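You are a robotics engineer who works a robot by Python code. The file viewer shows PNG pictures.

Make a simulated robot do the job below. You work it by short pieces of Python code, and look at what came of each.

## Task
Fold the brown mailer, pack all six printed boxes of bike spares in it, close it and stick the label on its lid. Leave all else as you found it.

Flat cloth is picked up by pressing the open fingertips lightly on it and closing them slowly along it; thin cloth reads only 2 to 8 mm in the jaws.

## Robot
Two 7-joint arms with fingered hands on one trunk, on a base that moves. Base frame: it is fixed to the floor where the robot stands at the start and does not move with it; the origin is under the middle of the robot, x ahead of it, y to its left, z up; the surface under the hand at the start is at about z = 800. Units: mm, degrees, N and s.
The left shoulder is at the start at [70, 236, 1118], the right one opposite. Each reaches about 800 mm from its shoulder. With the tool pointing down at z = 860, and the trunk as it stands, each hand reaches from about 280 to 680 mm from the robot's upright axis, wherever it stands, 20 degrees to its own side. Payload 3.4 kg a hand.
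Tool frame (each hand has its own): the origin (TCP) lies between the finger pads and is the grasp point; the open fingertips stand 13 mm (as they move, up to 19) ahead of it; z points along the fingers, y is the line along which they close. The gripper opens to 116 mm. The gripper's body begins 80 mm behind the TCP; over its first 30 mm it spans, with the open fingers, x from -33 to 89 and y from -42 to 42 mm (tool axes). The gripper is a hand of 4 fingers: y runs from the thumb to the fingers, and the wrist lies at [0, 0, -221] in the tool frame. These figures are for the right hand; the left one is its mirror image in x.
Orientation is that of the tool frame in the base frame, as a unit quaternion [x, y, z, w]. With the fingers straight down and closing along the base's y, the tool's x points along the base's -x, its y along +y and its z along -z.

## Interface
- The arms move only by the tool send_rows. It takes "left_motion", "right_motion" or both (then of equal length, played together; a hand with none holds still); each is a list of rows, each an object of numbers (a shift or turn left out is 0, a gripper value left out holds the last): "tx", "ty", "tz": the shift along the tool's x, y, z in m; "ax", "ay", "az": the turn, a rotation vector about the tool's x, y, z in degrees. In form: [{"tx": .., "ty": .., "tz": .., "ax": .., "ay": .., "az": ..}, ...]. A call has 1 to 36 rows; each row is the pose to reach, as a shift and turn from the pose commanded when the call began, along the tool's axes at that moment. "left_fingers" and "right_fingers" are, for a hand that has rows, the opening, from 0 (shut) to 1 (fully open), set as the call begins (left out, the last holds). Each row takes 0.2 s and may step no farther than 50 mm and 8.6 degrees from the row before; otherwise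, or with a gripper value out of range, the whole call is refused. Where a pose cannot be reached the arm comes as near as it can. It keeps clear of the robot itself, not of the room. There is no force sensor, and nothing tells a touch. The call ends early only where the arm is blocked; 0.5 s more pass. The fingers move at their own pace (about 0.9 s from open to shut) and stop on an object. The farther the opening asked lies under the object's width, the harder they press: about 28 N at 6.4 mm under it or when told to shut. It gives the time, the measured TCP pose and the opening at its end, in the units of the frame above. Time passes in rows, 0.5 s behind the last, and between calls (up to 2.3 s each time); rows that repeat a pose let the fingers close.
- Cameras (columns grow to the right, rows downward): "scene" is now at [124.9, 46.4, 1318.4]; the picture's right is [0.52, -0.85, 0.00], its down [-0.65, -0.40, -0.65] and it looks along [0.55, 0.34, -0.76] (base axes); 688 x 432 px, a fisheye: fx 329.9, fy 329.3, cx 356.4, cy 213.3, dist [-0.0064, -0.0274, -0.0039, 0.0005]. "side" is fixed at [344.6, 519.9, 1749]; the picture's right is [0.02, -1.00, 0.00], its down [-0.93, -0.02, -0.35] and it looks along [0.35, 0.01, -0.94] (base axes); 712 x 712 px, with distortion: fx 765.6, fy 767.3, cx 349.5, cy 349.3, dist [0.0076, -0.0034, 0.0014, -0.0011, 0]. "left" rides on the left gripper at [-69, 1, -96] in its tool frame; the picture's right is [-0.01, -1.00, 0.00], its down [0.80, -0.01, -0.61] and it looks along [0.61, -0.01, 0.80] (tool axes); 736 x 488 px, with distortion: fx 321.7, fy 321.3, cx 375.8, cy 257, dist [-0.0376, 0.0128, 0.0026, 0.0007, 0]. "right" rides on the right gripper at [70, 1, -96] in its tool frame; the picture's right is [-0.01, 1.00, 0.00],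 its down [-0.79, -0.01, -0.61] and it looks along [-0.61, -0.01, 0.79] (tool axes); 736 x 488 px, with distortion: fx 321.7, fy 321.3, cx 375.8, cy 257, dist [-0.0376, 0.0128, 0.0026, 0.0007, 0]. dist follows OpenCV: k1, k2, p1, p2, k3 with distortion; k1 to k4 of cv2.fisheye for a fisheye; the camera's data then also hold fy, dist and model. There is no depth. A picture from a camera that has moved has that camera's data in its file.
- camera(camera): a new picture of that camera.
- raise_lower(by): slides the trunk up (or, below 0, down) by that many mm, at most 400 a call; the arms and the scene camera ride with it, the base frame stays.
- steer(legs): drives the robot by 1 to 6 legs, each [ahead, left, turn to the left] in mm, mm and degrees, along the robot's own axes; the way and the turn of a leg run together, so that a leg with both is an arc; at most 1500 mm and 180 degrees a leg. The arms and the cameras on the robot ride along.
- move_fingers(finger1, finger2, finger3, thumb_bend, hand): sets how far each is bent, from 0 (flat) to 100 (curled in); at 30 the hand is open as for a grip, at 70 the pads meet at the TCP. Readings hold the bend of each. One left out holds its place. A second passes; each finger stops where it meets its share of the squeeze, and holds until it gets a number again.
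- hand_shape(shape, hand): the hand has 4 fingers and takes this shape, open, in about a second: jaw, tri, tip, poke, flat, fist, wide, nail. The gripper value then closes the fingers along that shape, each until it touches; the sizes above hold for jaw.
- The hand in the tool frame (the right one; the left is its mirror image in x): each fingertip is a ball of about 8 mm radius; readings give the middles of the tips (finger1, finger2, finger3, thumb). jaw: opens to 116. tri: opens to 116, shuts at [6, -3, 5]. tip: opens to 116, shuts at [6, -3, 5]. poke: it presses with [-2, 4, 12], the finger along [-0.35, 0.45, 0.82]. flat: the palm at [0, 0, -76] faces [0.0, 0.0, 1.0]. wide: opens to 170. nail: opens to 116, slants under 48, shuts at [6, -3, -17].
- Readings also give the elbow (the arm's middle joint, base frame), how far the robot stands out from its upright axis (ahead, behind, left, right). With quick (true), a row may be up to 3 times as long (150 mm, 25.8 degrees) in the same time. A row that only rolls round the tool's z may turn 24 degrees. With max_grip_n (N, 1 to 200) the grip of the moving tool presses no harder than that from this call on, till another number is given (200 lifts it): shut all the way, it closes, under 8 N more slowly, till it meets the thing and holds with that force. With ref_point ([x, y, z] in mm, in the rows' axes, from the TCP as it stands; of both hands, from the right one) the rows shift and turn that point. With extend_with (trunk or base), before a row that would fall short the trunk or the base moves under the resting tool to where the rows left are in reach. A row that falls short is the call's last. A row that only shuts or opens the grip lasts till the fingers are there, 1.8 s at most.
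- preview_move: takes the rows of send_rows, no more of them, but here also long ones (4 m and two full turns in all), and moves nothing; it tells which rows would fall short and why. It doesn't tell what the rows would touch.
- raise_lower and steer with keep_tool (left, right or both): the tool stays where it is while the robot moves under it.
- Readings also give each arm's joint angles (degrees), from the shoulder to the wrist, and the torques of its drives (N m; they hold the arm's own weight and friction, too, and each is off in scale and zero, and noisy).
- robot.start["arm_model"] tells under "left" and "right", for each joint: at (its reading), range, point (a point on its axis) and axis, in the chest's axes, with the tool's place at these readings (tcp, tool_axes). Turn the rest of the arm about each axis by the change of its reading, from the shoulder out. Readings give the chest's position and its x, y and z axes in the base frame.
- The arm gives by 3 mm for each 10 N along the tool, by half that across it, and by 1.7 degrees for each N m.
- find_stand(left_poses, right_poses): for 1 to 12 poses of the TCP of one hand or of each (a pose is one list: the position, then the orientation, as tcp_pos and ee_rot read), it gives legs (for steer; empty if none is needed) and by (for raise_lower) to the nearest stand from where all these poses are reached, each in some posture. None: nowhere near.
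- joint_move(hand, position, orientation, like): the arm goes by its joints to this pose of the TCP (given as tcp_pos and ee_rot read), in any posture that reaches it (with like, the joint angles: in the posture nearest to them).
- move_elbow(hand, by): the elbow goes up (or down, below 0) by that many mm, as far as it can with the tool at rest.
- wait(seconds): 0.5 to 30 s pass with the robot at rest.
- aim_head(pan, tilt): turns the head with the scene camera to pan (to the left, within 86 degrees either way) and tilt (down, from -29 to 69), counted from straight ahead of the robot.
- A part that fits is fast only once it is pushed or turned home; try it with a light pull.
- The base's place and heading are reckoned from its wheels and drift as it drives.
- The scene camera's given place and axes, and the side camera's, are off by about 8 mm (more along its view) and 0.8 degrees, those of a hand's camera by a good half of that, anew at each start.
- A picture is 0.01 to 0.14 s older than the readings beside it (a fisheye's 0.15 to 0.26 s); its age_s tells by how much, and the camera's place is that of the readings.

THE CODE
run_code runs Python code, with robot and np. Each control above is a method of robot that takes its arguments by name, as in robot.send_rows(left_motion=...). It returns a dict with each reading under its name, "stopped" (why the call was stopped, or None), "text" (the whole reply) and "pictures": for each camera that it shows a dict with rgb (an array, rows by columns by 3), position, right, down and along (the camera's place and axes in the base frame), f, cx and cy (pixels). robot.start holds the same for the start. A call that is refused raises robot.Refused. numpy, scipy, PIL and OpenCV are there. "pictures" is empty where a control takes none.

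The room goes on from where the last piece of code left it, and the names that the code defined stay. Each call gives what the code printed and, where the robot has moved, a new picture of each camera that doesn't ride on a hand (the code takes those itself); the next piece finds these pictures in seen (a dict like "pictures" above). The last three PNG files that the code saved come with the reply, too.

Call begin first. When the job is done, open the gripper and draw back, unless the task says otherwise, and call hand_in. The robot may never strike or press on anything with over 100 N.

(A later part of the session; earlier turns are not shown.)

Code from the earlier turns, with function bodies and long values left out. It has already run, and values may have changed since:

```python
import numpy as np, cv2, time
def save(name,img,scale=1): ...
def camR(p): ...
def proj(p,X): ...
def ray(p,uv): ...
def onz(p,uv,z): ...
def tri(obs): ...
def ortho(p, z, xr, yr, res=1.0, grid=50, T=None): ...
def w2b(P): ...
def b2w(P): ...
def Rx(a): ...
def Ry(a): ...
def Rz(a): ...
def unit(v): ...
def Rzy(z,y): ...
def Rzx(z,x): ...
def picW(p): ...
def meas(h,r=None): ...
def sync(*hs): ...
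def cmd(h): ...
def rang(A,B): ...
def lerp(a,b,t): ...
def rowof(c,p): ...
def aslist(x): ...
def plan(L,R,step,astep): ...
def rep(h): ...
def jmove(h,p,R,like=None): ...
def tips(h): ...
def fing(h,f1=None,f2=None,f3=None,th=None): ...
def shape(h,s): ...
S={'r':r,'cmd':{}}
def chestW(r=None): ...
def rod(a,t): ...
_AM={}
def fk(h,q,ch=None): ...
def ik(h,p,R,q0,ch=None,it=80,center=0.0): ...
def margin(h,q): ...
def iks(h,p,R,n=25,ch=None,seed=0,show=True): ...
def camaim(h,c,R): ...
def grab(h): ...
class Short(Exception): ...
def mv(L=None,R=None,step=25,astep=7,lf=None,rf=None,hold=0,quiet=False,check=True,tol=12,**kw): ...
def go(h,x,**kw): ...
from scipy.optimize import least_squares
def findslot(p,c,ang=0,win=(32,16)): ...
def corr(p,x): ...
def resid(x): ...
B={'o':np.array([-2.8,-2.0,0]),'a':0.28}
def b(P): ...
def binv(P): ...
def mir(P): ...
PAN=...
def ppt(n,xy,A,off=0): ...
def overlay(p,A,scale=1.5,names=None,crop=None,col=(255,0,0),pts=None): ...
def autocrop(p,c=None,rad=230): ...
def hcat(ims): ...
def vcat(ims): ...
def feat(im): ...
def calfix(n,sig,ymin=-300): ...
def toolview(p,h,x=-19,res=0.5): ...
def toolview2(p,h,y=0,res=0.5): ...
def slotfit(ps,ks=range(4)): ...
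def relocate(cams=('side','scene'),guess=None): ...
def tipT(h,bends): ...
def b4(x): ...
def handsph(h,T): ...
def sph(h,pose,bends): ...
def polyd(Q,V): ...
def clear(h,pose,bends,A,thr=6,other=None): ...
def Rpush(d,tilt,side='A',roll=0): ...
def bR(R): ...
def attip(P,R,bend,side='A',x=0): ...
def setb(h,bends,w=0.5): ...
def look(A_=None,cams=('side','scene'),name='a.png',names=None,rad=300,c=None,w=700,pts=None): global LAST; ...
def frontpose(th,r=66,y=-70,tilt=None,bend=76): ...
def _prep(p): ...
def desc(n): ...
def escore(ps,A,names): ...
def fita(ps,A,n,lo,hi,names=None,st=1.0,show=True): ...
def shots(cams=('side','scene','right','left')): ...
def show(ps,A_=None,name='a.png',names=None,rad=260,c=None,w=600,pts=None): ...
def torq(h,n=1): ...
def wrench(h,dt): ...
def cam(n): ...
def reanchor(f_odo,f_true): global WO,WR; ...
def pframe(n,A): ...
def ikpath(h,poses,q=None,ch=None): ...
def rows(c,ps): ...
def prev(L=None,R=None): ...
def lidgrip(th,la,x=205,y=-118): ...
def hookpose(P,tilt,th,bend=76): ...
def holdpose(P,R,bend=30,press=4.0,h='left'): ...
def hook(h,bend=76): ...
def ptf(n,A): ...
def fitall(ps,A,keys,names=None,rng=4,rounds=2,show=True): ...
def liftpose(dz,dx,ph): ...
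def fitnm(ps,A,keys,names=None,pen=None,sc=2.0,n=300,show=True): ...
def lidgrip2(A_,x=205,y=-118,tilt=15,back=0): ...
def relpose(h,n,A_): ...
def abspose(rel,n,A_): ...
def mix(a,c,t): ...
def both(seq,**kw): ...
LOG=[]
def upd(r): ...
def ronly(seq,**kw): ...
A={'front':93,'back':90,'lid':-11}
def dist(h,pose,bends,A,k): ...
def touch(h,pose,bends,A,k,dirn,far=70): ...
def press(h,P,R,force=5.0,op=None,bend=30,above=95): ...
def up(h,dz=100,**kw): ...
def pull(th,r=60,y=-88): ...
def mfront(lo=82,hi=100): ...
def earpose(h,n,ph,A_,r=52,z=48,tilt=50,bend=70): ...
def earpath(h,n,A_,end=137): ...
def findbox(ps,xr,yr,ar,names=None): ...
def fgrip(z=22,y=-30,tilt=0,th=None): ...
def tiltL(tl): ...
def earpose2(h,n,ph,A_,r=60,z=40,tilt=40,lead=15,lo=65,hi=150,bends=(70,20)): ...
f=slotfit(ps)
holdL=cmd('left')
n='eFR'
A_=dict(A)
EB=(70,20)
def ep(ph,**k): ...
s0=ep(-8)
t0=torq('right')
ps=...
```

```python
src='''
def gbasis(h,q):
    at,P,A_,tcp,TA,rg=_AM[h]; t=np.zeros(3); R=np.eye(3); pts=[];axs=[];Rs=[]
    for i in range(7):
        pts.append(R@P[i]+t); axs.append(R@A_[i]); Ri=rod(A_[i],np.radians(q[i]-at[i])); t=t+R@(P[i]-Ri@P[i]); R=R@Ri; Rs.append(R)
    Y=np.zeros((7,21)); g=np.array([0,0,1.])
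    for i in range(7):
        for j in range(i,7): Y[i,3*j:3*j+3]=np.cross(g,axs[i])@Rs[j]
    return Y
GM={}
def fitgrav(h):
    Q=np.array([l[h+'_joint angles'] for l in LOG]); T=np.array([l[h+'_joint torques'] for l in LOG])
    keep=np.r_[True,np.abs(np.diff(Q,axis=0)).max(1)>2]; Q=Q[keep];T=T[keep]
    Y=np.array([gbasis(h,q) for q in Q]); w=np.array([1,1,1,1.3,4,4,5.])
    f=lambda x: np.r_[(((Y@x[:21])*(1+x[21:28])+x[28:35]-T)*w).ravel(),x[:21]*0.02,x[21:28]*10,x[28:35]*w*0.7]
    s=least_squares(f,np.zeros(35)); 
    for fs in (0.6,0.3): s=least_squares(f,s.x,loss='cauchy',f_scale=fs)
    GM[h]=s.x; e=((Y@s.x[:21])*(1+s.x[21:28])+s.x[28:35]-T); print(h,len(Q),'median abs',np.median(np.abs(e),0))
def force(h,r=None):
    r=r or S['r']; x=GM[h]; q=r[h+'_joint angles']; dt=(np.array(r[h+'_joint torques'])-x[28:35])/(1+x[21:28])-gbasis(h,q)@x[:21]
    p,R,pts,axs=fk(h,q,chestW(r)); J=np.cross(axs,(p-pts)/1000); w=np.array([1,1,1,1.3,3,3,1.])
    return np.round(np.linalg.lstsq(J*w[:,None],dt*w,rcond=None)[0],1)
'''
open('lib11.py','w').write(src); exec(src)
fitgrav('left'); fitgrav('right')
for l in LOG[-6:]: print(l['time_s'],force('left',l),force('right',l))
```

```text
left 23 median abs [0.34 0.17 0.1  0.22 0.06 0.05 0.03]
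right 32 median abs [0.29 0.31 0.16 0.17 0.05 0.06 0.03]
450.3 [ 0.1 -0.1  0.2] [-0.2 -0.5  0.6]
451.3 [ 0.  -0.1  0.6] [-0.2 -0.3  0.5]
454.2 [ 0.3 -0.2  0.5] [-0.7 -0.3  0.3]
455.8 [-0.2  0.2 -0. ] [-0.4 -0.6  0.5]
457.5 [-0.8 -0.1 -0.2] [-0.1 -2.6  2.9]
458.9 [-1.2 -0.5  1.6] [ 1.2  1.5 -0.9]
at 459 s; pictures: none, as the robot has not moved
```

```python
for ph in (50,70,90,110,125,137):
    mv(R=[ep(ph-8),ep(ph)],step=6,hold=0,quiet=True)
    ps=shots(); a_=dict(A); fita(ps,a_,n,ph-20,ph+10,show=False); A[n]=a_[n]
    print(ph,'F',force('right'),force('left'),end=' '); fitnm(ps,A,['X','Y','yaw','front',n],sc=1.0,n=150); A_['front']=A['front']
    if np.linalg.norm(force('right'))>7: break
show(ps,w=450,rad=260,name='b.png')
mv(R=[ep(ph) for ph in (120,100,80,70)],step=8,hold=1,quiet=True)
ps=shots(); fita(ps,A,n,70,120); fitnm(ps,A,['X','Y','yaw','front',n],sc=1.0,n=150); show(ps,w=500,rad=260)
```

```text
50 F [ 0.9  1.  -1.3] [-0.6 -0.8  0.5] {'X': -19.5, 'Y': -37.8, 'yaw': 1.8, 'front': 83.4, 'eFR': 45.0} score 298.1
70 F [0.2 0.9 0.2] [-0.3 -0.8  1.4] {'X': -19.5, 'Y': -38.0, 'yaw': 1.7, 'front': 83.3, 'eFR': 72.5} score 288.8
90 F [-0.   0.3  0.1] [-0.4 -0.8  0.4] {'X': -20.1, 'Y': -39.3, 'yaw': 1.0, 'front': 83.9, 'eFR': 88.5} score 304.9
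110 F [-1.  -0.   0.6] [ 0.5 -0.6  1. ] {'X': -20.1, 'Y': -39.1, 'yaw': 0.9, 'front': 83.7, 'eFR': 110.0} score 258.4
125 F [-0.4  0.7 -0.3] [ 0.4 -1.  -0. ] {'X': -19.6, 'Y': -40.0, 'yaw': 1.0, 'front': 83.4, 'eFR': 129.3} score 249.4
137 F [-0.7  0.3  0.5] [ 1.  -0.8 -0.5] {'X': -19.7, 'Y': -39.6, 'yaw': 1.1, 'front': 83.5, 'eFR': 138.6} score 250.0
eFR [(96.0, 7.5), (73.0, -2.3)]
{'X': -19.8, 'Y': -40.0, 'yaw': 0.8, 'front': 83.4, 'eFR': 96.5} score 296.0
at 474 s; pictures: scene, side, b.png, a.png
```

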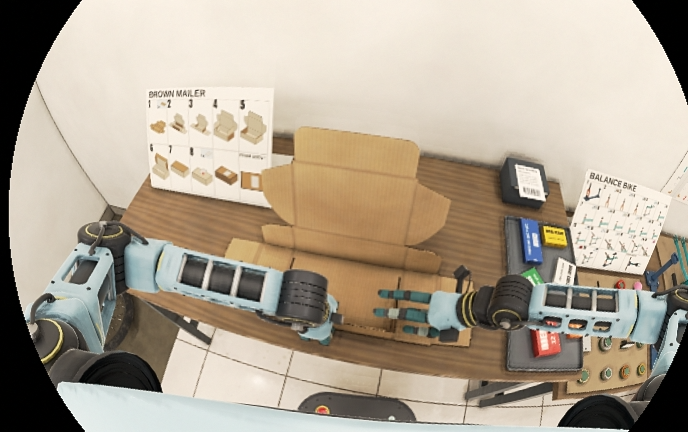

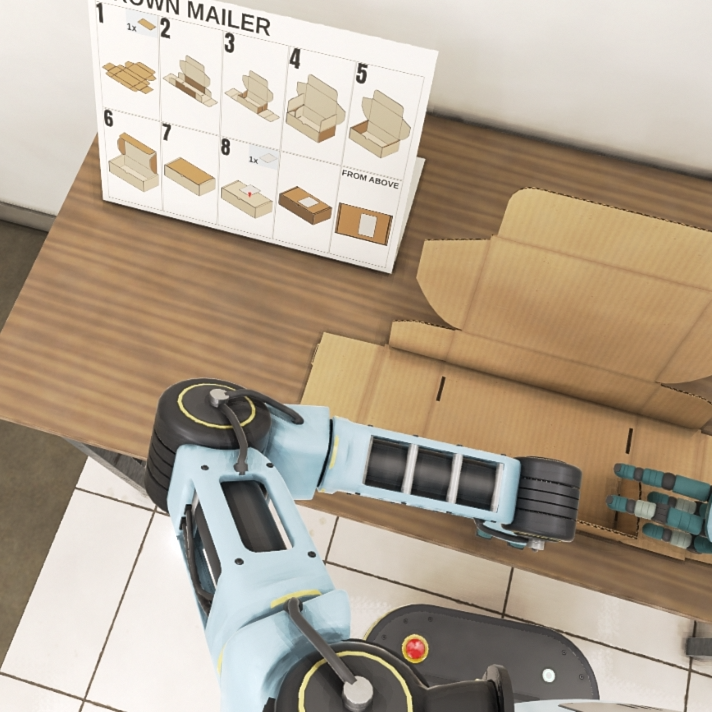

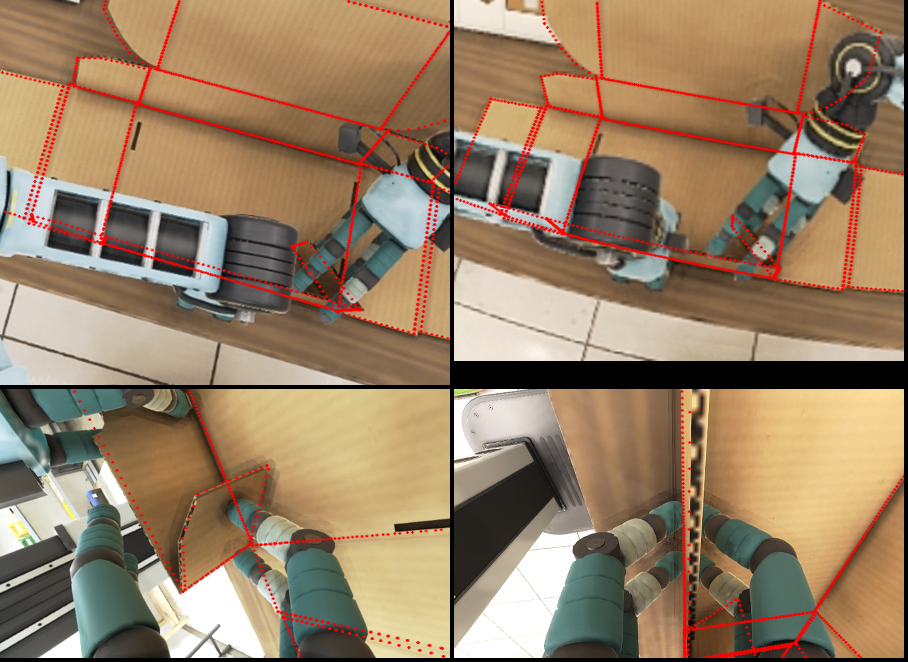

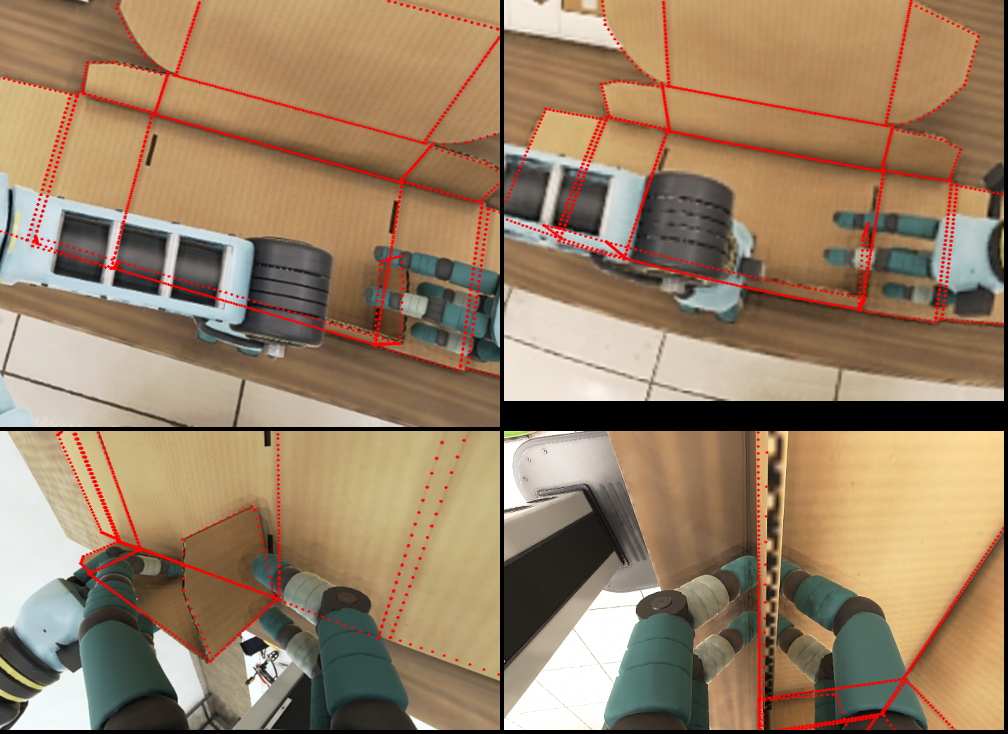

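```python
p,R=cmd('right'); mv(R=[(p+[0,-50,20],R),((20,-290,150),R)],step=25,quiet=True,rf=0.5); sync('right')
ps=shots(); f=slotfit(ps)
if f: B['o'],B['a']=f
fitnm(ps,A,['X','Y','yaw','back','lid','dR','eBR','eBL'],sc=1.0)
ga=lidgrip2(A,206,-117,8,115); ga=(ga[0]+[-10,0,25],ga[1]); print(ga[0])
q,e,a,_=ik('right',ga[0],ga[1],[-10,45,-23,100,135,-45,5]); print(q,e,a, clear('right',ga,50,A,thr=40))
sol=iks('right',*ga,n=14)
```

```text
slots 6 o [-19.67 -40.97] a 0.53 rms 1.03
{'X': -19.6, 'Y': -41.0, 'yaw': 0.9, 'back': 80.0, 'lid': -8.1, 'dR': -1.2, 'eBR': 0.8, 'eBL': 0.4} score 378.4
[  82.63 -271.32  146.94]
[ 10.38  41.26 -23.94  75.93 137.25 -68.93   1.81] 5.208135182813218e-07 2.1303286474645788e-07 []
  q [6, 22, 2, 76, 110, -84, 12] margin 31 elbow [-242. -477.  216.] wrist [  57. -491.  157.]
  q [58, 57, -103, 76, 16, 62, 149] margin 23 elbow [-145. -579.  368.] wrist [  57. -491.  157.]
  q [71, 54, -125, 76, -150, -65, -39] margin 14 elbow [-121. -568.  392.] wrist [  57. -491.  157.]
  q [6, 21, 4, 76, -72, 85, -168] margin 4 elbow [-242. -471.  214.] wrist [  57. -491.  157.]
at 476 s; pictures: scene, side
```

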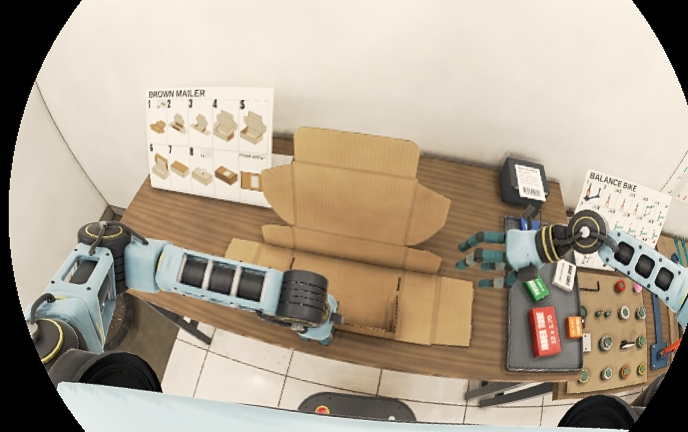

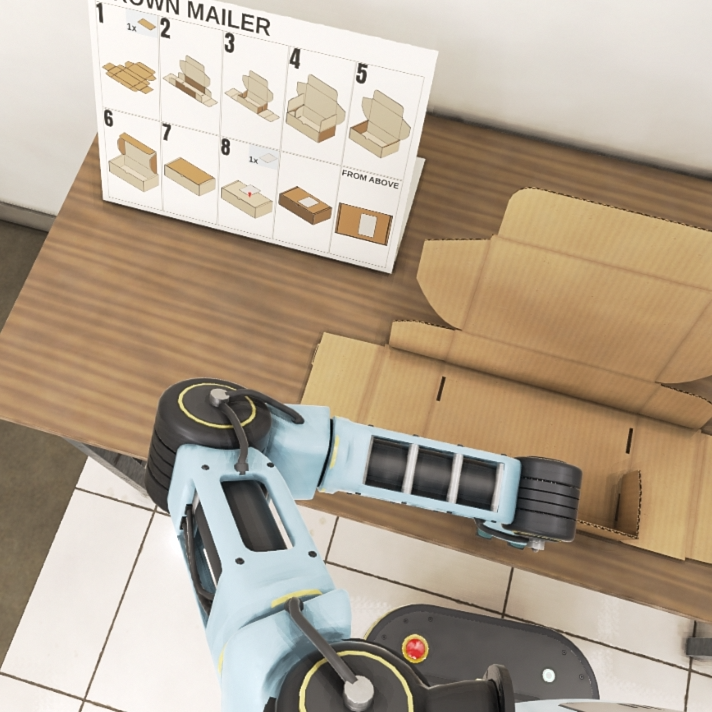

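```python
GX=211
mv(R=((10,-300,250),bR(Rpush((0,1),60))),step=30,quiet=True)
gh=(np.array([50,-290,260.]),ga[1]); q,e,a,_=ik('right',gh[0],gh[1],[20,45,-30,85,135,-65,5]); print(q,e,a)
jmove('right',*gh,like=q)
mv(R=[lidgrip2(A,GX,-117,8,105)],step=25,rf=0.42,hold=1); sync('right')
ps=shots(); fitnm(ps,A,['X','Y','yaw','back','lid','dR'],sc=1.0)
for t,l in ((110,-17),(125,-27),(138,-36)):
    a_={**A,'back':t,'lid':l}; print(t,clear('right',lidgrip2(a_,GX,-117,8),70,a_,thr=10,other=(holdL,None)),clear('left',holdL,None,a_,thr=25))
mv(R=[lidgrip2(A,GX,-117,8,50),lidgrip2(A,GX,-117,8,0)],step=15,quiet=True)
mv(R=cmd('right'),rf=0,hold=4); print(force('right'))
ps=shots(); fitnm(ps,A,['X','Y','yaw','back','lid','dR'],sc=1.0); show(ps,w=450,rad=300,c=b([30,-20,80]))
```

```text
[ -1.32  61.39 -15.23 102.37 150.18 -58.58   9.81] 1.4922994782424306e-05 5.281090949537872e-06
right pos [  49.8 -290.1  259.8] err [-0.2 -0.1 -0.2] rot err [ 0.1  0.2 -0.1] open 58.7 bend [50.0, 50.0, 50.0, 50.0] q [-3, 60, -12, 103, 148, -60, 11]
right pos [  94.2 -259.2  126.3] err [ 0.1  2.1 -0.4] rot err [ 0.2 -0.1  0. ] open 48.6 bend [53.0, 53.0, 54.0, 53.0] q [14, 36, -25, 68, 135, -72, -1]
{'X': -19.6, 'Y': -40.8, 'yaw': 0.9, 'back': 79.8, 'lid': -8.1, 'dR': -0.7} score 347.2
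110 ['lid:t2 -1', 'dR:t1 -0'] ['floor:t2 8', 'front:t1 -4', 'table:t0 10']
125 ['lid:t0 -1', 'dR:t0 -0'] ['floor:t2 8', 'front:t1 -4', 'table:t0 10']
138 ['lid:t3 -1', 'eFR:d2 6', 'dR:t0 -0'] ['floor:t2 8', 'front:t1 -4', 'table:t0 10']
right pos [  91.1 -158.6  128. ] err [-1.8 -2.6  1.4] rot err [-0.   0.2  0.1] open 7.1 bend [70.0, 71.0, 72.0, 74.0] q [15, 28, -30, 73, 128, -60, 4]
[-1.1  0.3 -0.2]
{'X': -18.8, 'Y': -41.3, 'yaw': 0.6, 'back': 79.6, 'lid': -9.6, 'dR': 0.3} score 324.0
at 490 s; pictures: scene, side, a.png
```

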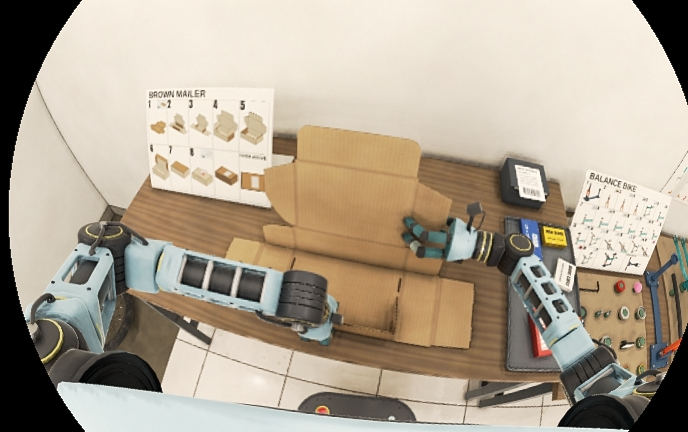

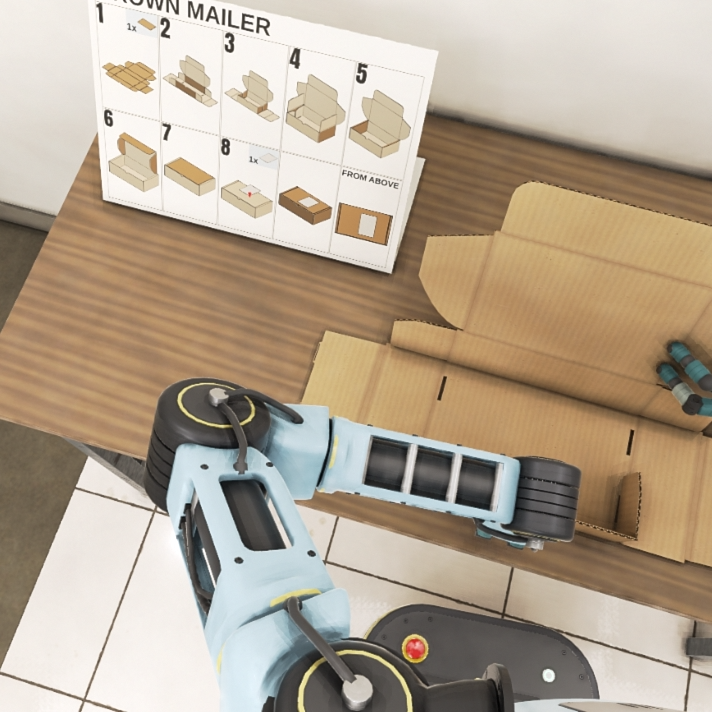

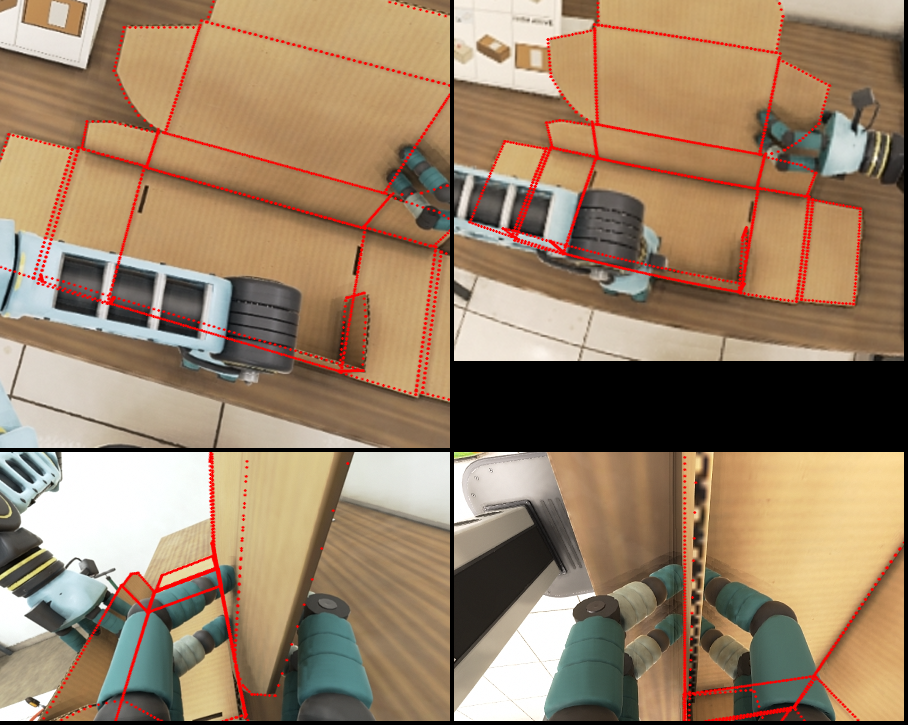

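```python
relR=relpose('right','lid',A); print(relR[0],S['r']['right_opening']); BK=(B['o'].copy(),B['a']); dr=0.0
def lidto(t,l,dr):
    keep=(B['o'].copy(),B['a']); B['o'],B['a']=BK[0].copy(),BK[1]
    a_={'back':t,'lid':l}; P=abspose(relR,'lid',a_); e=pframe('back',a_)[:,0]; B['o'],B['a']=keep
    return (P[0]+e*dr,P[1]),e
for t,l in ((95,-12),(110,-17),(122,-24),(132,-30),(139,-35)):
    P,e=lidto(t,l,dr); mv(R=P,step=8,astep=4,quiet=True,hold=1); F=force('right'); Fa=-F@e
    ps=shots(); A.update(back=t-3,lid=l+2); print(t,'F',F,force('left'),'along %.1f'%Fa,np.round(meas('right')[0]-P[0],1),end=' ')
    fitnm(ps,A,['X','Y','yaw','back','lid','pitch','front'],sc=1.5,n=300)
    dr+=np.clip((Fa-2.5)*0.35,-2,4)
show(ps,w=500,rad=300,c=b([30,-20,80]))
```

```text
[ 210.85 -115.88    3.36] 7.1
95 F [-1.5  1.1 -3.4] [ 1.5 -0.1  1.3] along 3.3 [-0.6 -1.6  1.1] {'X': -20.2, 'Y': -41.3, 'yaw': 0.4, 'back': 93.5, 'lid': -9.8, 'pitch': 0.3, 'front': 83.8} score 333.2
110 F [-2.   1.3 -4.5] [ 1.6 -0.6  0.8] along 3.5 [-0.3 -3.   1.1] {'X': -20.1, 'Y': -40.8, 'yaw': 0.2, 'back': 108.6, 'lid': -14.4, 'pitch': 0.1, 'front': 83.6} score 331.7
122 F [-2.7  0.9 -5.7] [ 1.4 -0.4  1.5] along 3.4 [-0.1 -2.2  2. ] {'X': -20.5, 'Y': -41.4, 'yaw': -0.1, 'back': 118.6, 'lid': -18.8, 'pitch': -0.7, 'front': 83.9} score 307.0
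132 F [-1.1  0.5 -8.5] [ 0.9 -0.2  1.5] along 5.6 [-1.7 -2.6  3.3] {'X': -20.0, 'Y': -42.1, 'yaw': 0.2, 'back': 128.3, 'lid': -25.1, 'pitch': -1.0, 'front': 84.0} score 293.1
139 F [ -1.5   1.3 -10.1] [ 0.9 -0.6  0.9] along 5.5 [ 0.2 -1.8  3.1] {'X': -19.7, 'Y': -42.8, 'yaw': 0.4, 'back': 135.3, 'lid': -28.4, 'pitch': -1.3, 'front': 84.8} score 317.9
at 496 s; pictures: scene, side, a.png
```

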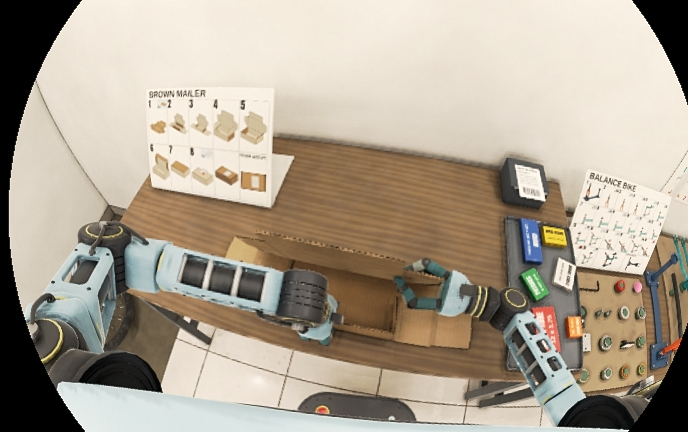

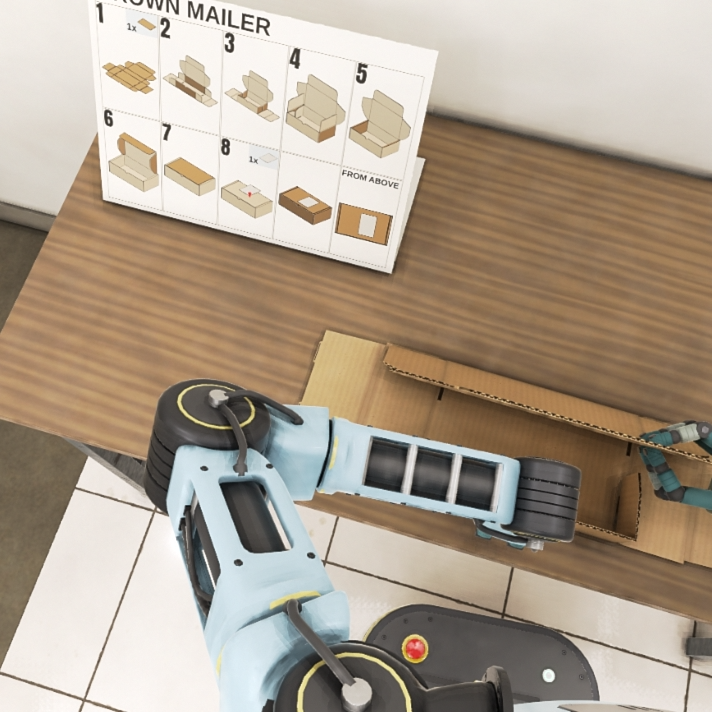

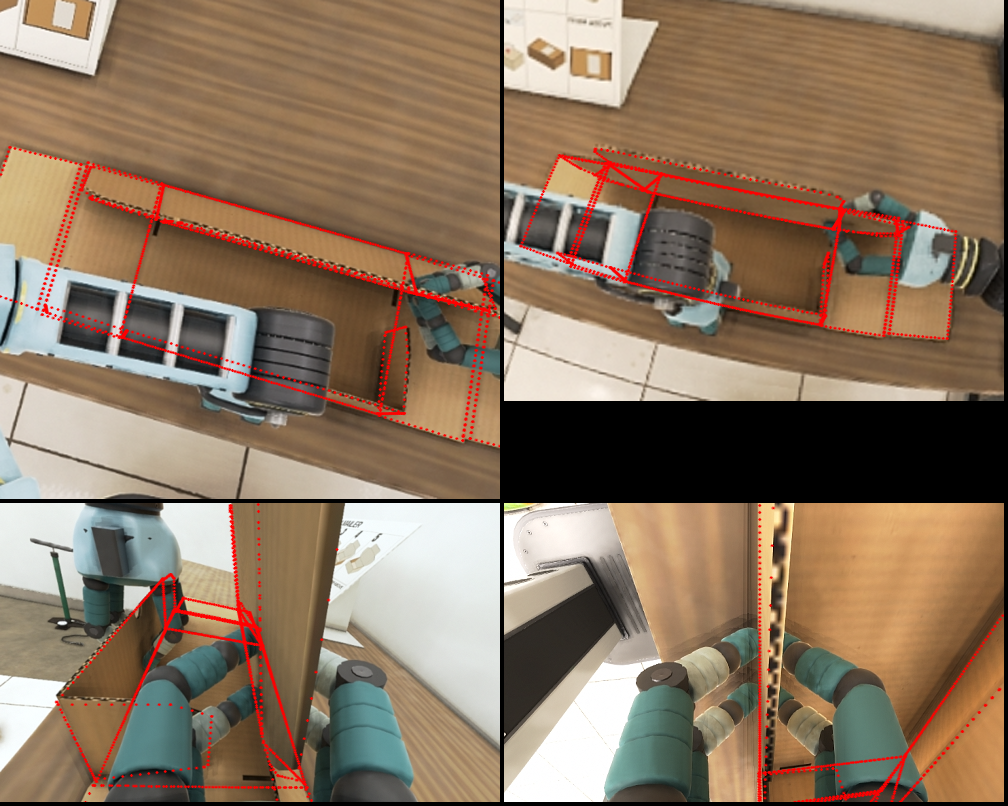

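```python
mv(R=lidto(142,-38,dr)[0],step=4,astep=3,quiet=True,hold=4); print(force('right'))
mv(R=[lidto(t,l,dr*k)[0] for t,l,k in ((130,-31,1),(115,-23,.7),(103,-16,.5),(95,-12,.3))],step=8,astep=4,quiet=True); print(force('right'))
mv(R=cmd('right'),rf=0.5,hold=3,quiet=True)
p,R=cmd('right'); mv(R=(p+[0,-105,20],R),step=20,quiet=True); sync('right')
ps=shots(); A.update(back=92,lid=-10,pitch=0); fita(ps,A,'back',80,105,['back','eBL','eBR']); fita(ps,A,'lid',-25,5,['lid','dL','dR','tuck'])
fitnm(ps,A,['X','Y','yaw','back','lid','front','eFR','eBR','dR'],sc=1.0,n=400); show(ps,w=500,rad=300,c=b([30,-20,80]))
```

```text
[ -2.2   0.5 -10. ]
[ 1.2  0.9 -0.5]
back [(94.0, 18.5), (105.0, 3.4)]
lid [(-11.0, 45.9), (5.0, -15.7)]
{'X': -20.3, 'Y': -42.0, 'yaw': 0.7, 'back': 94.1, 'lid': -10.9, 'front': 84.9, 'eFR': 96.2, 'eBR': 1.0, 'dR': -0.6} score 339.0
at 504 s; pictures: scene, side, a.png
```

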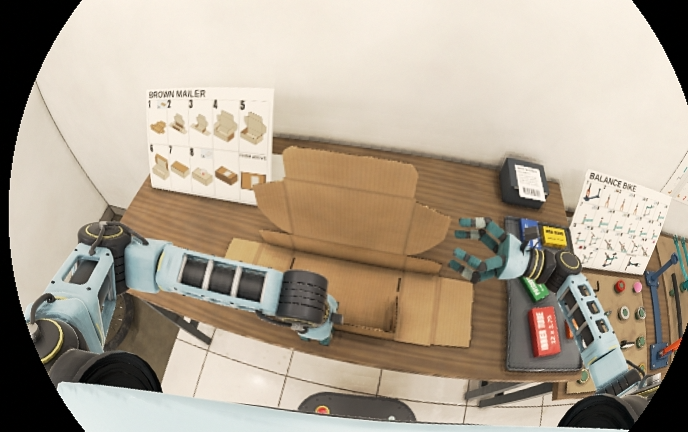

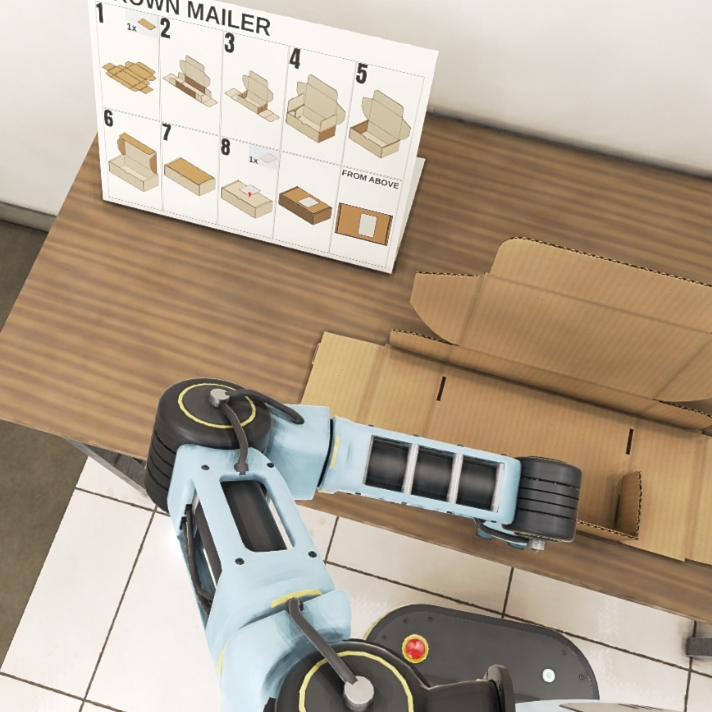

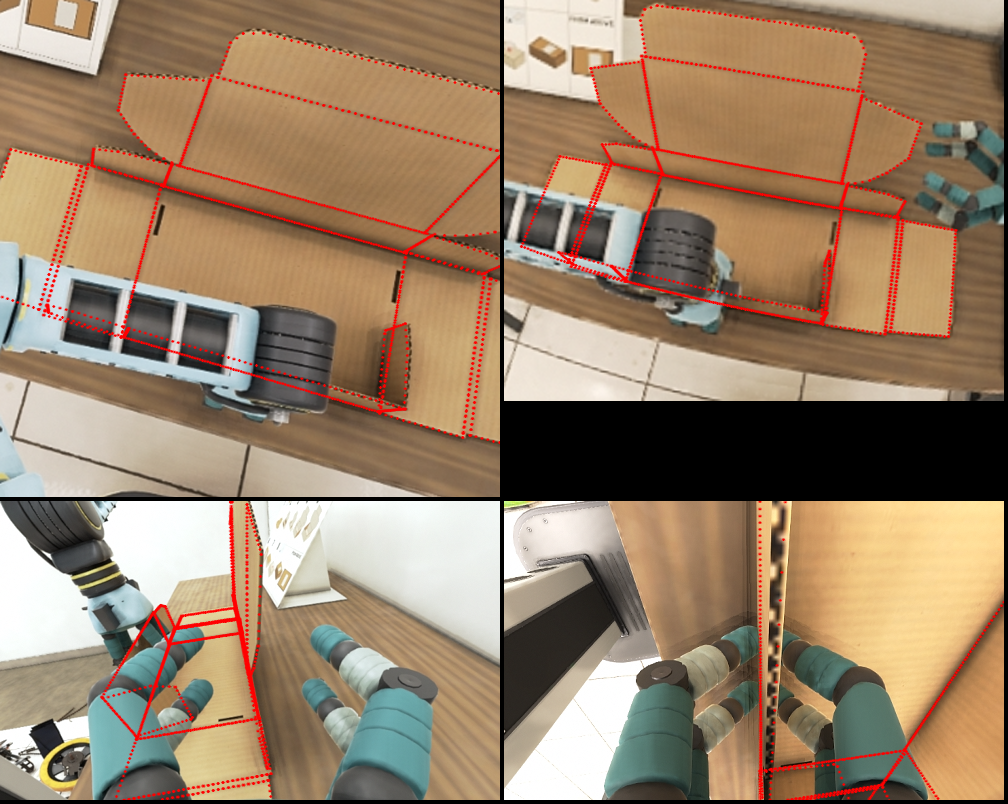

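```python
mv(R=[lidgrip2(A,GX,-117,8,95),lidgrip2(A,GX,-117,8,0)],step=18,quiet=True); mv(R=cmd('right'),rf=0,hold=4,quiet=True)
relR=relpose('right','lid',A); BK=(B['o'].copy(),B['a'])
mv(R=lidto(84,-9,0.3)[0],step=5,astep=2,hold=1,quiet=True); print(force('right'))
mv(R=cmd('right'),rf=0.5,hold=3,quiet=True)
p,R=cmd('right'); mv(R=(p+[0,-105,20],R),step=20,quiet=True); sync('right')
ps=shots(); A.update(back=85,lid=-10); fitnm(ps,A,['X','Y','yaw','back','lid','eFR','eBR','dR'],sc=1.0,n=400)
n='eBR'; A_=dict(A); A_['back']=88
res=[]
for tilt in (40,50,60):
  for lo in (65,80,90):
    for Bb in (0,20,40):
        worst=(99,None)
        for ph in (-6,20,45,70,95,120,137):
            P=earpose2('right',n,ph,A_,z=20,r=62,tilt=tilt,lo=lo,hi=100,bends=(70,Bb)); Pp,r_,nm=sph('right',P,(70,Bb)); Pb=binv(Pp)
            for k in ('back','lid','dR','eBR','sR','iR','floor','eFR'):
                R_,t_=ptf(k,{**A_,n:ph}); d=polyd((Pb-t_)@R_,PAN[k][2])-r_
                if k in('eBR','eFR'): d[np.isin(nm,['t0','t1','d0','d1'])]=99
                if d.min()<worst[0]: worst=(round(d.min(),1),k,str(nm[d.argmin()]),ph)
        res.append((worst,tilt,lo,Bb))
for x in sorted(res,key=lambda x:-x[0][0])[:6]: print(x)
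```

```text
[ 0.2 -0.3  0.4]
{'X': -21.0, 'Y': -41.2, 'yaw': 1.0, 'back': 84.8, 'lid': -10.5, 'eFR': 95.7, 'eBR': 0.2, 'dR': 1.1} score 339.2
((np.float64(-4.3), 'eFR', 'p1', 137), 50, 90, 0)
((np.float64(-4.6), 'eFR', 'p1', 137), 60, 90, 0)
((np.float64(-4.6), 'eFR', 'p1', 137), 60, 90, 20)
((np.float64(-5.1), 'eBR', 't3', 45), 60, 80, 40)
((np.float64(-5.3), 'dR', 't3', 45), 50, 90, 20)
((np.float64(-5.4), 'eFR', 'p1', 137), 40, 90, 0)
at 514 s; pictures: scene, side
```

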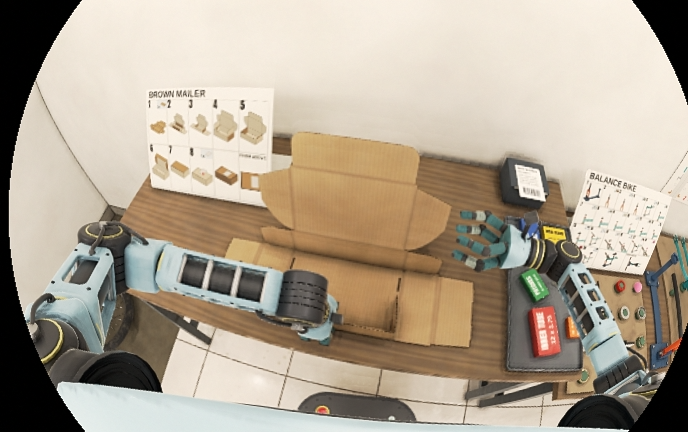

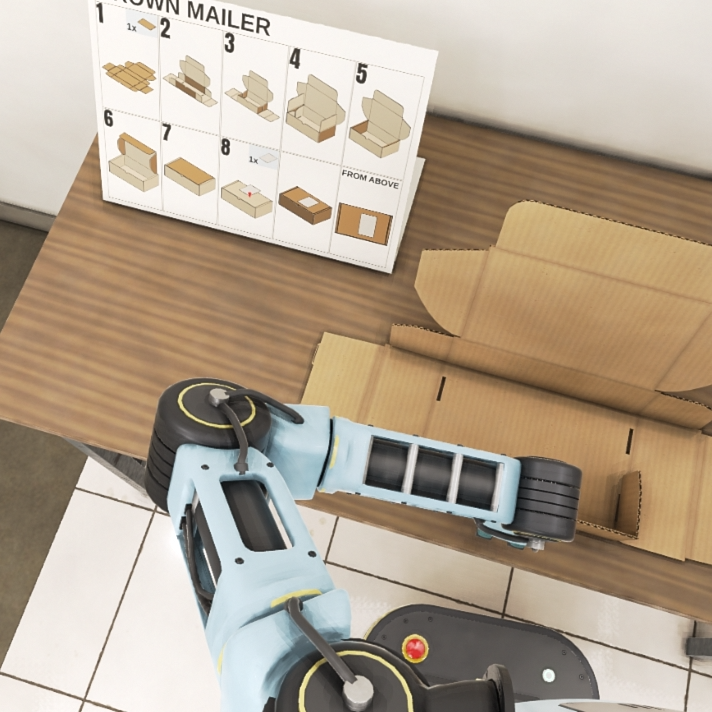

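```python
def earcheck(h,n,A_,bends=(70,0),**k):
    s_=n[-1]; o='eF'+s_ if n[1]=='B' else 'eB'+s_
    for ph in (-6,10,25,45,70,95,120,137):
        P=earpose2(h,n,ph,A_,bends=bends,**k); Pp,r_,nm=sph(h,P,bends); Pb=binv(Pp); out=[]
        for kk in ('back','front','lid','d'+s_,n,'s'+s_,'i'+s_,'floor',o):
            R_,t_=ptf(kk,{**A_,n:ph}); d=polyd((Pb-t_)@R_,PAN[kk][2])-r_
            if kk==n: d[np.isin(nm,['t0','t1'])]=99
            if d.min()<7: out.append('%s:%s %.0f'%(kk,nm[d.argmin()],d.min()))
        print(ph,binv(P[0]),out,[x for x in clear(h,P,bends,{},thr=-9,other=(cmd('left' if h=='right' else 'right'),None)) if 'HAND' in x])
EK=dict(z=20,r=62,tilt=55,lo=88,hi=95)
earcheck('right','eBR',A_,**EK)
```

```text
-6 [ 115.99 -184.45   30.13] ['dR:t2 -5', 'eBR:d1 -2'] []
10 [  98.68 -186.19   30.73] ['dR:d2 1', 'eBR:d1 0', 'iR:p1 7'] []
25 [  82.59 -183.42   31.27] ['dR:t3 -1', 'eBR:d1 1', 'iR:p1 7'] []
45 [  63.29 -173.45   31.88] ['lid:t3 7', 'dR:d3 -2', 'eBR:d1 3'] []
70 [  45.81 -152.77   32.39] ['eBR:d1 4'] []
95 [  38.73 -128.96   32.51] ['eBR:d1 5'] []
120 [  5.47 -98.96  32.23] ['eBR:d0 4', 'eFR:d1 -8'] []
137 [ 14.93 -83.07  31.83] ['dR:cam 2', 'eBR:d0 3', 'eFR:d1 -9'] []
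at 514 s; pictures: none, as the robot has not moved
```

```python
for bends,k in (((40,100),dict(z=20,r=64,tilt=55,lo=85,hi=90)),((45,100),dict(z=20,r=64,tilt=58,lo=80,hi=90))):
    print(bends,k); earcheck('right','eBR',A_,bends=bends,**k)
ikpath('right',[earpose2('right','eBR',ph,A_,bends=(40,100),z=20,r=64,tilt=55,lo=85,hi=90) for ph in (-6,70,137)])
```

```text
(40, 100) {'z': 20, 'r': 64, 'tilt': 55, 'lo': 85, 'hi': 90}
-6 [ 113.94 -160.65   65.67] ['dR:p2 2', 'eBR:d1 -2'] []
10 [  96.06 -162.37   66.29] ['dR:p2 6', 'eBR:d1 0'] []
25 [  79.48 -159.44   66.85] ['dR:p3 3', 'eBR:d1 1'] []
45 [  59.61 -149.08   67.49] ['dR:p3 -2', 'eBR:d1 3'] []
70 [  41.67 -127.67   68.  ] ['eBR:d1 4'] []
95 [  -1.25 -102.23   68.13] ['dR:cam 6', 'eBR:d3 1', 'eFR:t1 -0'] []
120 [  3.61 -74.72  67.84] ['dR:cam -3', 'eBR:d3 2', 'eFR:d1 -8'] []
137 [ 13.44 -58.37  67.43] ['lid:cam 4', 'dR:cam -13', 'eBR:d3 2', 'eFR:d1 -8'] []
(45, 100) {'z': 20, 'r': 64, 'tilt': 58, 'lo': 80, 'hi': 90}
-6 [ 112.6  -165.45   60.8 ] ['eBR:d1 -1'] []
10 [  94.72 -167.17   61.42] ['eBR:d1 1'] []
25 [  78.14 -164.23   61.98] ['eBR:d1 2'] []
45 [  58.27 -153.88   62.61] ['dR:p3 2', 'eBR:d1 3'] []
70 [  42.21 -133.89   63.13] ['eBR:d1 4'] []
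95 [  -1.25 -108.48   63.26] ['eBR:d0 4', 'eFR:t1 -0'] []
120 [  3.61 -80.96  62.97] ['dR:cam -5', 'eBR:d0 4', 'eFR:d1 -8'] []
137 [ 13.44 -64.61  62.56] ['dR:cam -15', 'eBR:d0 3', 'eFR:d1 -8'] []
   q [35, 37, -54, 71, 110, -61, 92] m 54 err 0.0 0.0 elbow [-144. -511.  288.] wrist [ 115. -380.  193.]
   q [22, 41, -48, 92, 99, -54, 103] m 52 err 0.0 0.0 elbow [-189. -533.  271.] wrist [  42. -348.  195.]
   q [18, 35, -51, 99, 81, -46, 120] m 45 err 0.0 0.0 elbow [-201. -507.  247.] wrist [  -3. -281.  194.]
at 514 s; pictures: none, as the robot has not moved
```

```python
EB=(45,100)
for hi in (108,118):
    print(hi); earcheck('right','eBR',A_,bends=EB,z=20,r=64,tilt=58,lo=78,hi=hi,lead=8)
    P=earpose2('right','eBR',137,A_,bends=EB,z=20,r=64,tilt=58,lo=78,hi=hi,lead=8)
    print([(t,np.round(dist('right',P,EB,{**A_,'eFR':t},'eFR')[0],1)) for t in (120,130,135,140,145,150)])
```

```text
108
-6 [ 111.81 -164.93   60.8 ] ['eBR:d1 -1'] []
10 [  93.93 -166.64   61.42] ['eBR:d1 1'] []
25 [  77.35 -163.71   61.98] ['eBR:d1 2'] []
45 [  57.48 -153.35   62.61] ['dR:p3 2', 'eBR:d1 3'] []
70 [  39.53 -131.94   63.13] ['eBR:d1 4'] []
95 [  40.61 -113.24   63.26] ['eBR:d1 4'] []
120 [ 10.51 -76.04  62.97] ['eBR:d0 4', 'eFR:d1 -10'] []
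137 [ 20.33 -59.68  62.56] ['eBR:d0 4', 'eFR:p1 -11'] []
[(120, np.float64(-1.5)), (130, np.float64(9.1)), (135, np.float64(14.9)), (140, np.float64(21.0)), (145, np.float64(27.3)), (150, np.float64(33.8))]
118
-6 [ 111.81 -164.93   60.8 ] ['eBR:d1 -1'] []
10 [  93.93 -166.64   61.42] ['eBR:d1 1'] []
25 [  77.35 -163.71   61.98] ['eBR:d1 2'] []
45 [  57.48 -153.35   62.61] ['dR:p3 2', 'eBR:d1 3'] []
70 [  39.53 -131.94   63.13] ['eBR:d1 4'] []
95 [  40.61 -113.24   63.26] ['eBR:d1 4'] []
120 [ 14.9  -74.3   62.97] ['eBR:d0 4', 'eFR:p1 -10'] []
137 [ 24.73 -57.95  62.56] ['eBR:d0 4', 'eFR:p1 -10'] []
[(120, np.float64(-5.3)), (130, np.float64(6.6)), (135, np.float64(12.8)), (140, np.float64(19.3)), (145, np.float64(26.0)), (150, np.float64(32.7))]
at 514 s; pictures: none, as the robot has not moved
```

```python
EK=dict(bends=EB,z=20,r=64,tilt=58,lo=78,hi=108,lead=8)
def curlB(h,a=45):
    setb(h,(25,30),0.5); fing(h,None,None,100,100); upd(robot.wait(seconds=1.2)); print(setb(h,(a,100),0.6),S['r'][h+'_fingertips'])
def foldear(h,n,A_,EK,steps,fmax=6):
    last=None
    for ph in steps:
        way=[earpose2(h,n,ph,A_,**EK)] if last is None or ph-last<=10 else [earpose2(h,n,(ph+last)/2,A_,**EK),earpose2(h,n,ph,A_,**EK)]
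        go(h,way,step=6,quiet=True); last=ph; F=force(h)
        ps=shots(); a_=dict(A); fita(ps,a_,n,ph-22,ph+10,show=False); A[n]=a_[n]; w='back' if n[1]=='B' else 'front'
        print(ph,'F',F,end=' '); fitnm(ps,A,['X','Y','yaw',w,n],sc=1.0,n=150); A_[w]=A[w]
        if np.linalg.norm(F)>fmax or A[n]<ph-15: print('stop'); break
    return ps
curlB('right'); A_=dict(A)
s0=earpose2('right','eBR',-10,A_,**EK)
mv(R=[(s0[0]+[0,-85,55],s0[1])],step=25,quiet=True); sync('right'); mv(R=[(s0[0]+[0,-45,8],s0[1]),s0],step=15)
ps=foldear('right','eBR',A_,EK,(10,25,45,65,85,100,109,122,136))
show(ps,w=500,rad=260)
```

```text
[45.0, 45.0, 100.0, 99.0] [[19.1, 45.3, 4.5], [-19.0, 45.0, 3.9], [-18.7, 20.9, -41.1], [18.9, 24.6, -22.4]]
right pos [ 100.4 -202.4   59.6] err [ 1.4  0.4 -0.4] rot err [0.  0.1 0.3] open 17.9 bend [45.0, 45.0, 100.0, 99.0] q [40, 32, -55, 58, 115, -70, 80]
10 F [-0.8 -0.5 -0.4] {'X': -21.5, 'Y': -41.4, 'yaw': 0.3, 'back': 88.1, 'eBR': 15.6} score 335.9
25 F [-1.5  1.  -0.8] {'X': -20.9, 'Y': -42.9, 'yaw': 0.3, 'back': 93.0, 'eBR': 24.1} score 325.6
45 F [-0.4 -0.7 -0.4] {'X': -20.2, 'Y': -43.2, 'yaw': 0.1, 'back': 92.4, 'eBR': 42.7} score 325.3
65 F [-1.2  0.8 -1.3] {'X': -21.0, 'Y': -41.9, 'yaw': 0.3, 'back': 90.8, 'eBR': 65.2} score 329.9
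85 F [-0.7 -0.4 -0.2] {'X': -19.9, 'Y': -41.7, 'yaw': 1.0, 'back': 88.8, 'eBR': 89.7} score 354.3
100 F [-1.  -1.6  1.7] {'X': -20.3, 'Y': -40.1, 'yaw': 1.3, 'back': 90.2, 'eBR': 96.0} score 367.3
109 F [-4.6 -1.1  0. ] {'X': -23.8, 'Y': -44.6, 'yaw': -4.2, 'back': 90.8, 'eBR': 128.8} score 299.7
122 F [ 0.4  1.2 -0.7] {'X': -21.0, 'Y': -41.9, 'yaw': -0.7, 'back': 91.1, 'eBR': 123.3} score 295.9
136 F [ 0.2  1.6 -0.5] {'X': -21.2, 'Y': -41.8, 'yaw': 0.2, 'back': 91.1, 'eBR': 139.7} score 308.2
at 543 s; pictures: scene, side, a.png
```

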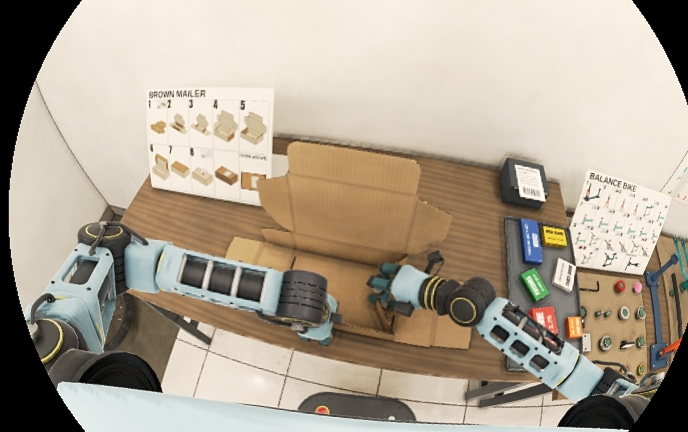

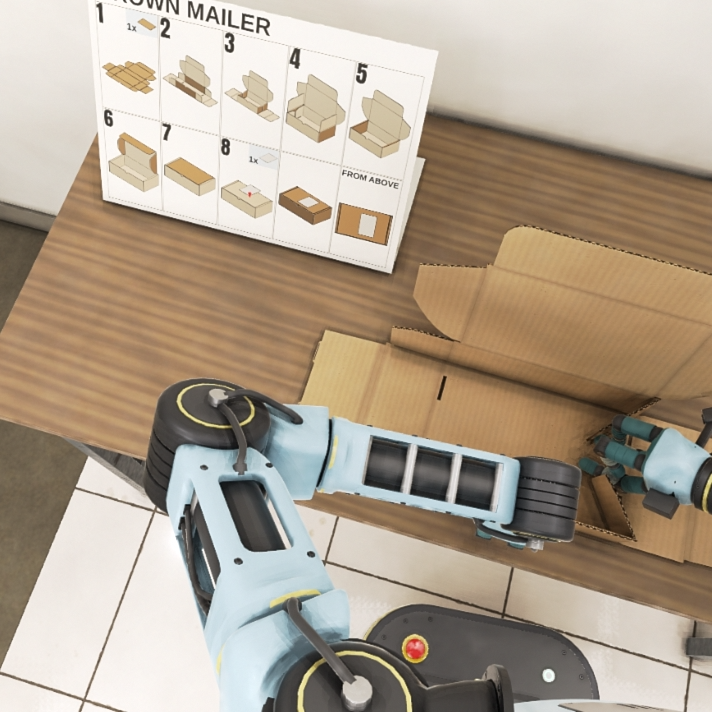

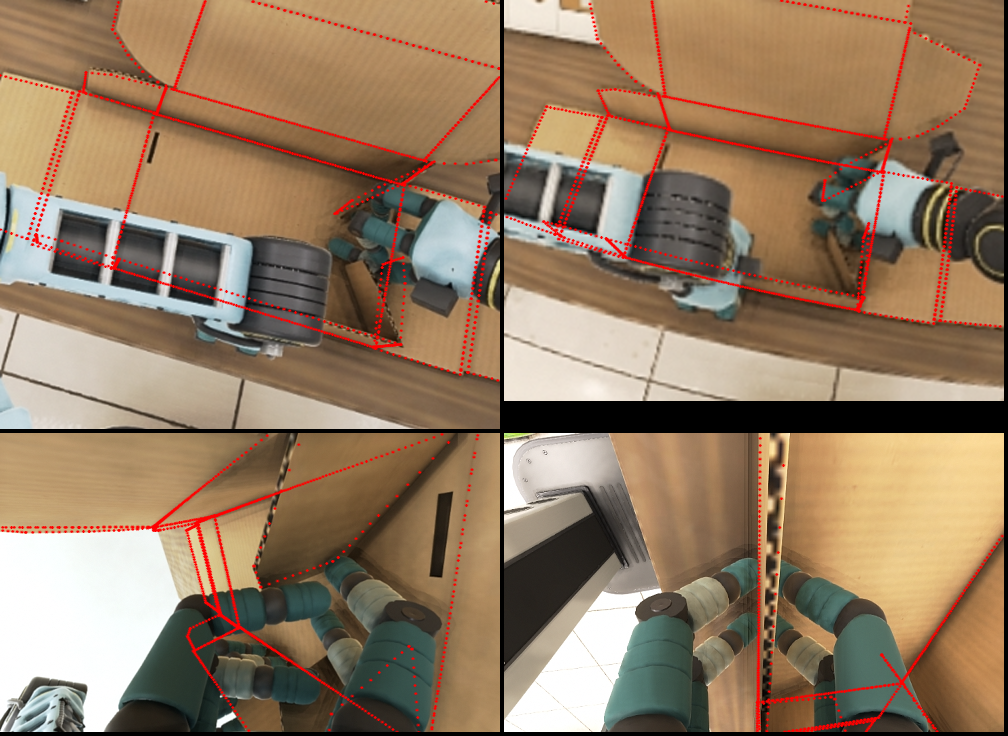

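```python
p,R=cmd('right'); d=unit([R[0,2],R[1,2],0])
mv(R=[(p-d*30,R),(p-d*75,R)],step=8,quiet=True); print(force('right'))
mv(R=(p-d*130+[0,0,50],R),step=20,quiet=True); sync('right')
ps=shots(); fita(ps,A,'eBR',70,125); fita(ps,A,'eFR',70,125); fitnm(ps,A,['X','Y','yaw','back','front','eBR','eFR','lid'],sc=1.0,n=400)
show(ps,w=500,rad=260)
```

```text
[-0.7 -2.1  1.7]
eBR [(101.0, 7.7)]
eFR [(93.0, 5.1), (99.0, 4.1), (119.0, -1.6)]
{'X': -21.1, 'Y': -43.0, 'yaw': -0.2, 'back': 89.0, 'front': 84.8, 'eBR': 102.1, 'eFR': 94.2, 'lid': -9.9} score 351.9
at 548 s; pictures: scene, side, a.png
```

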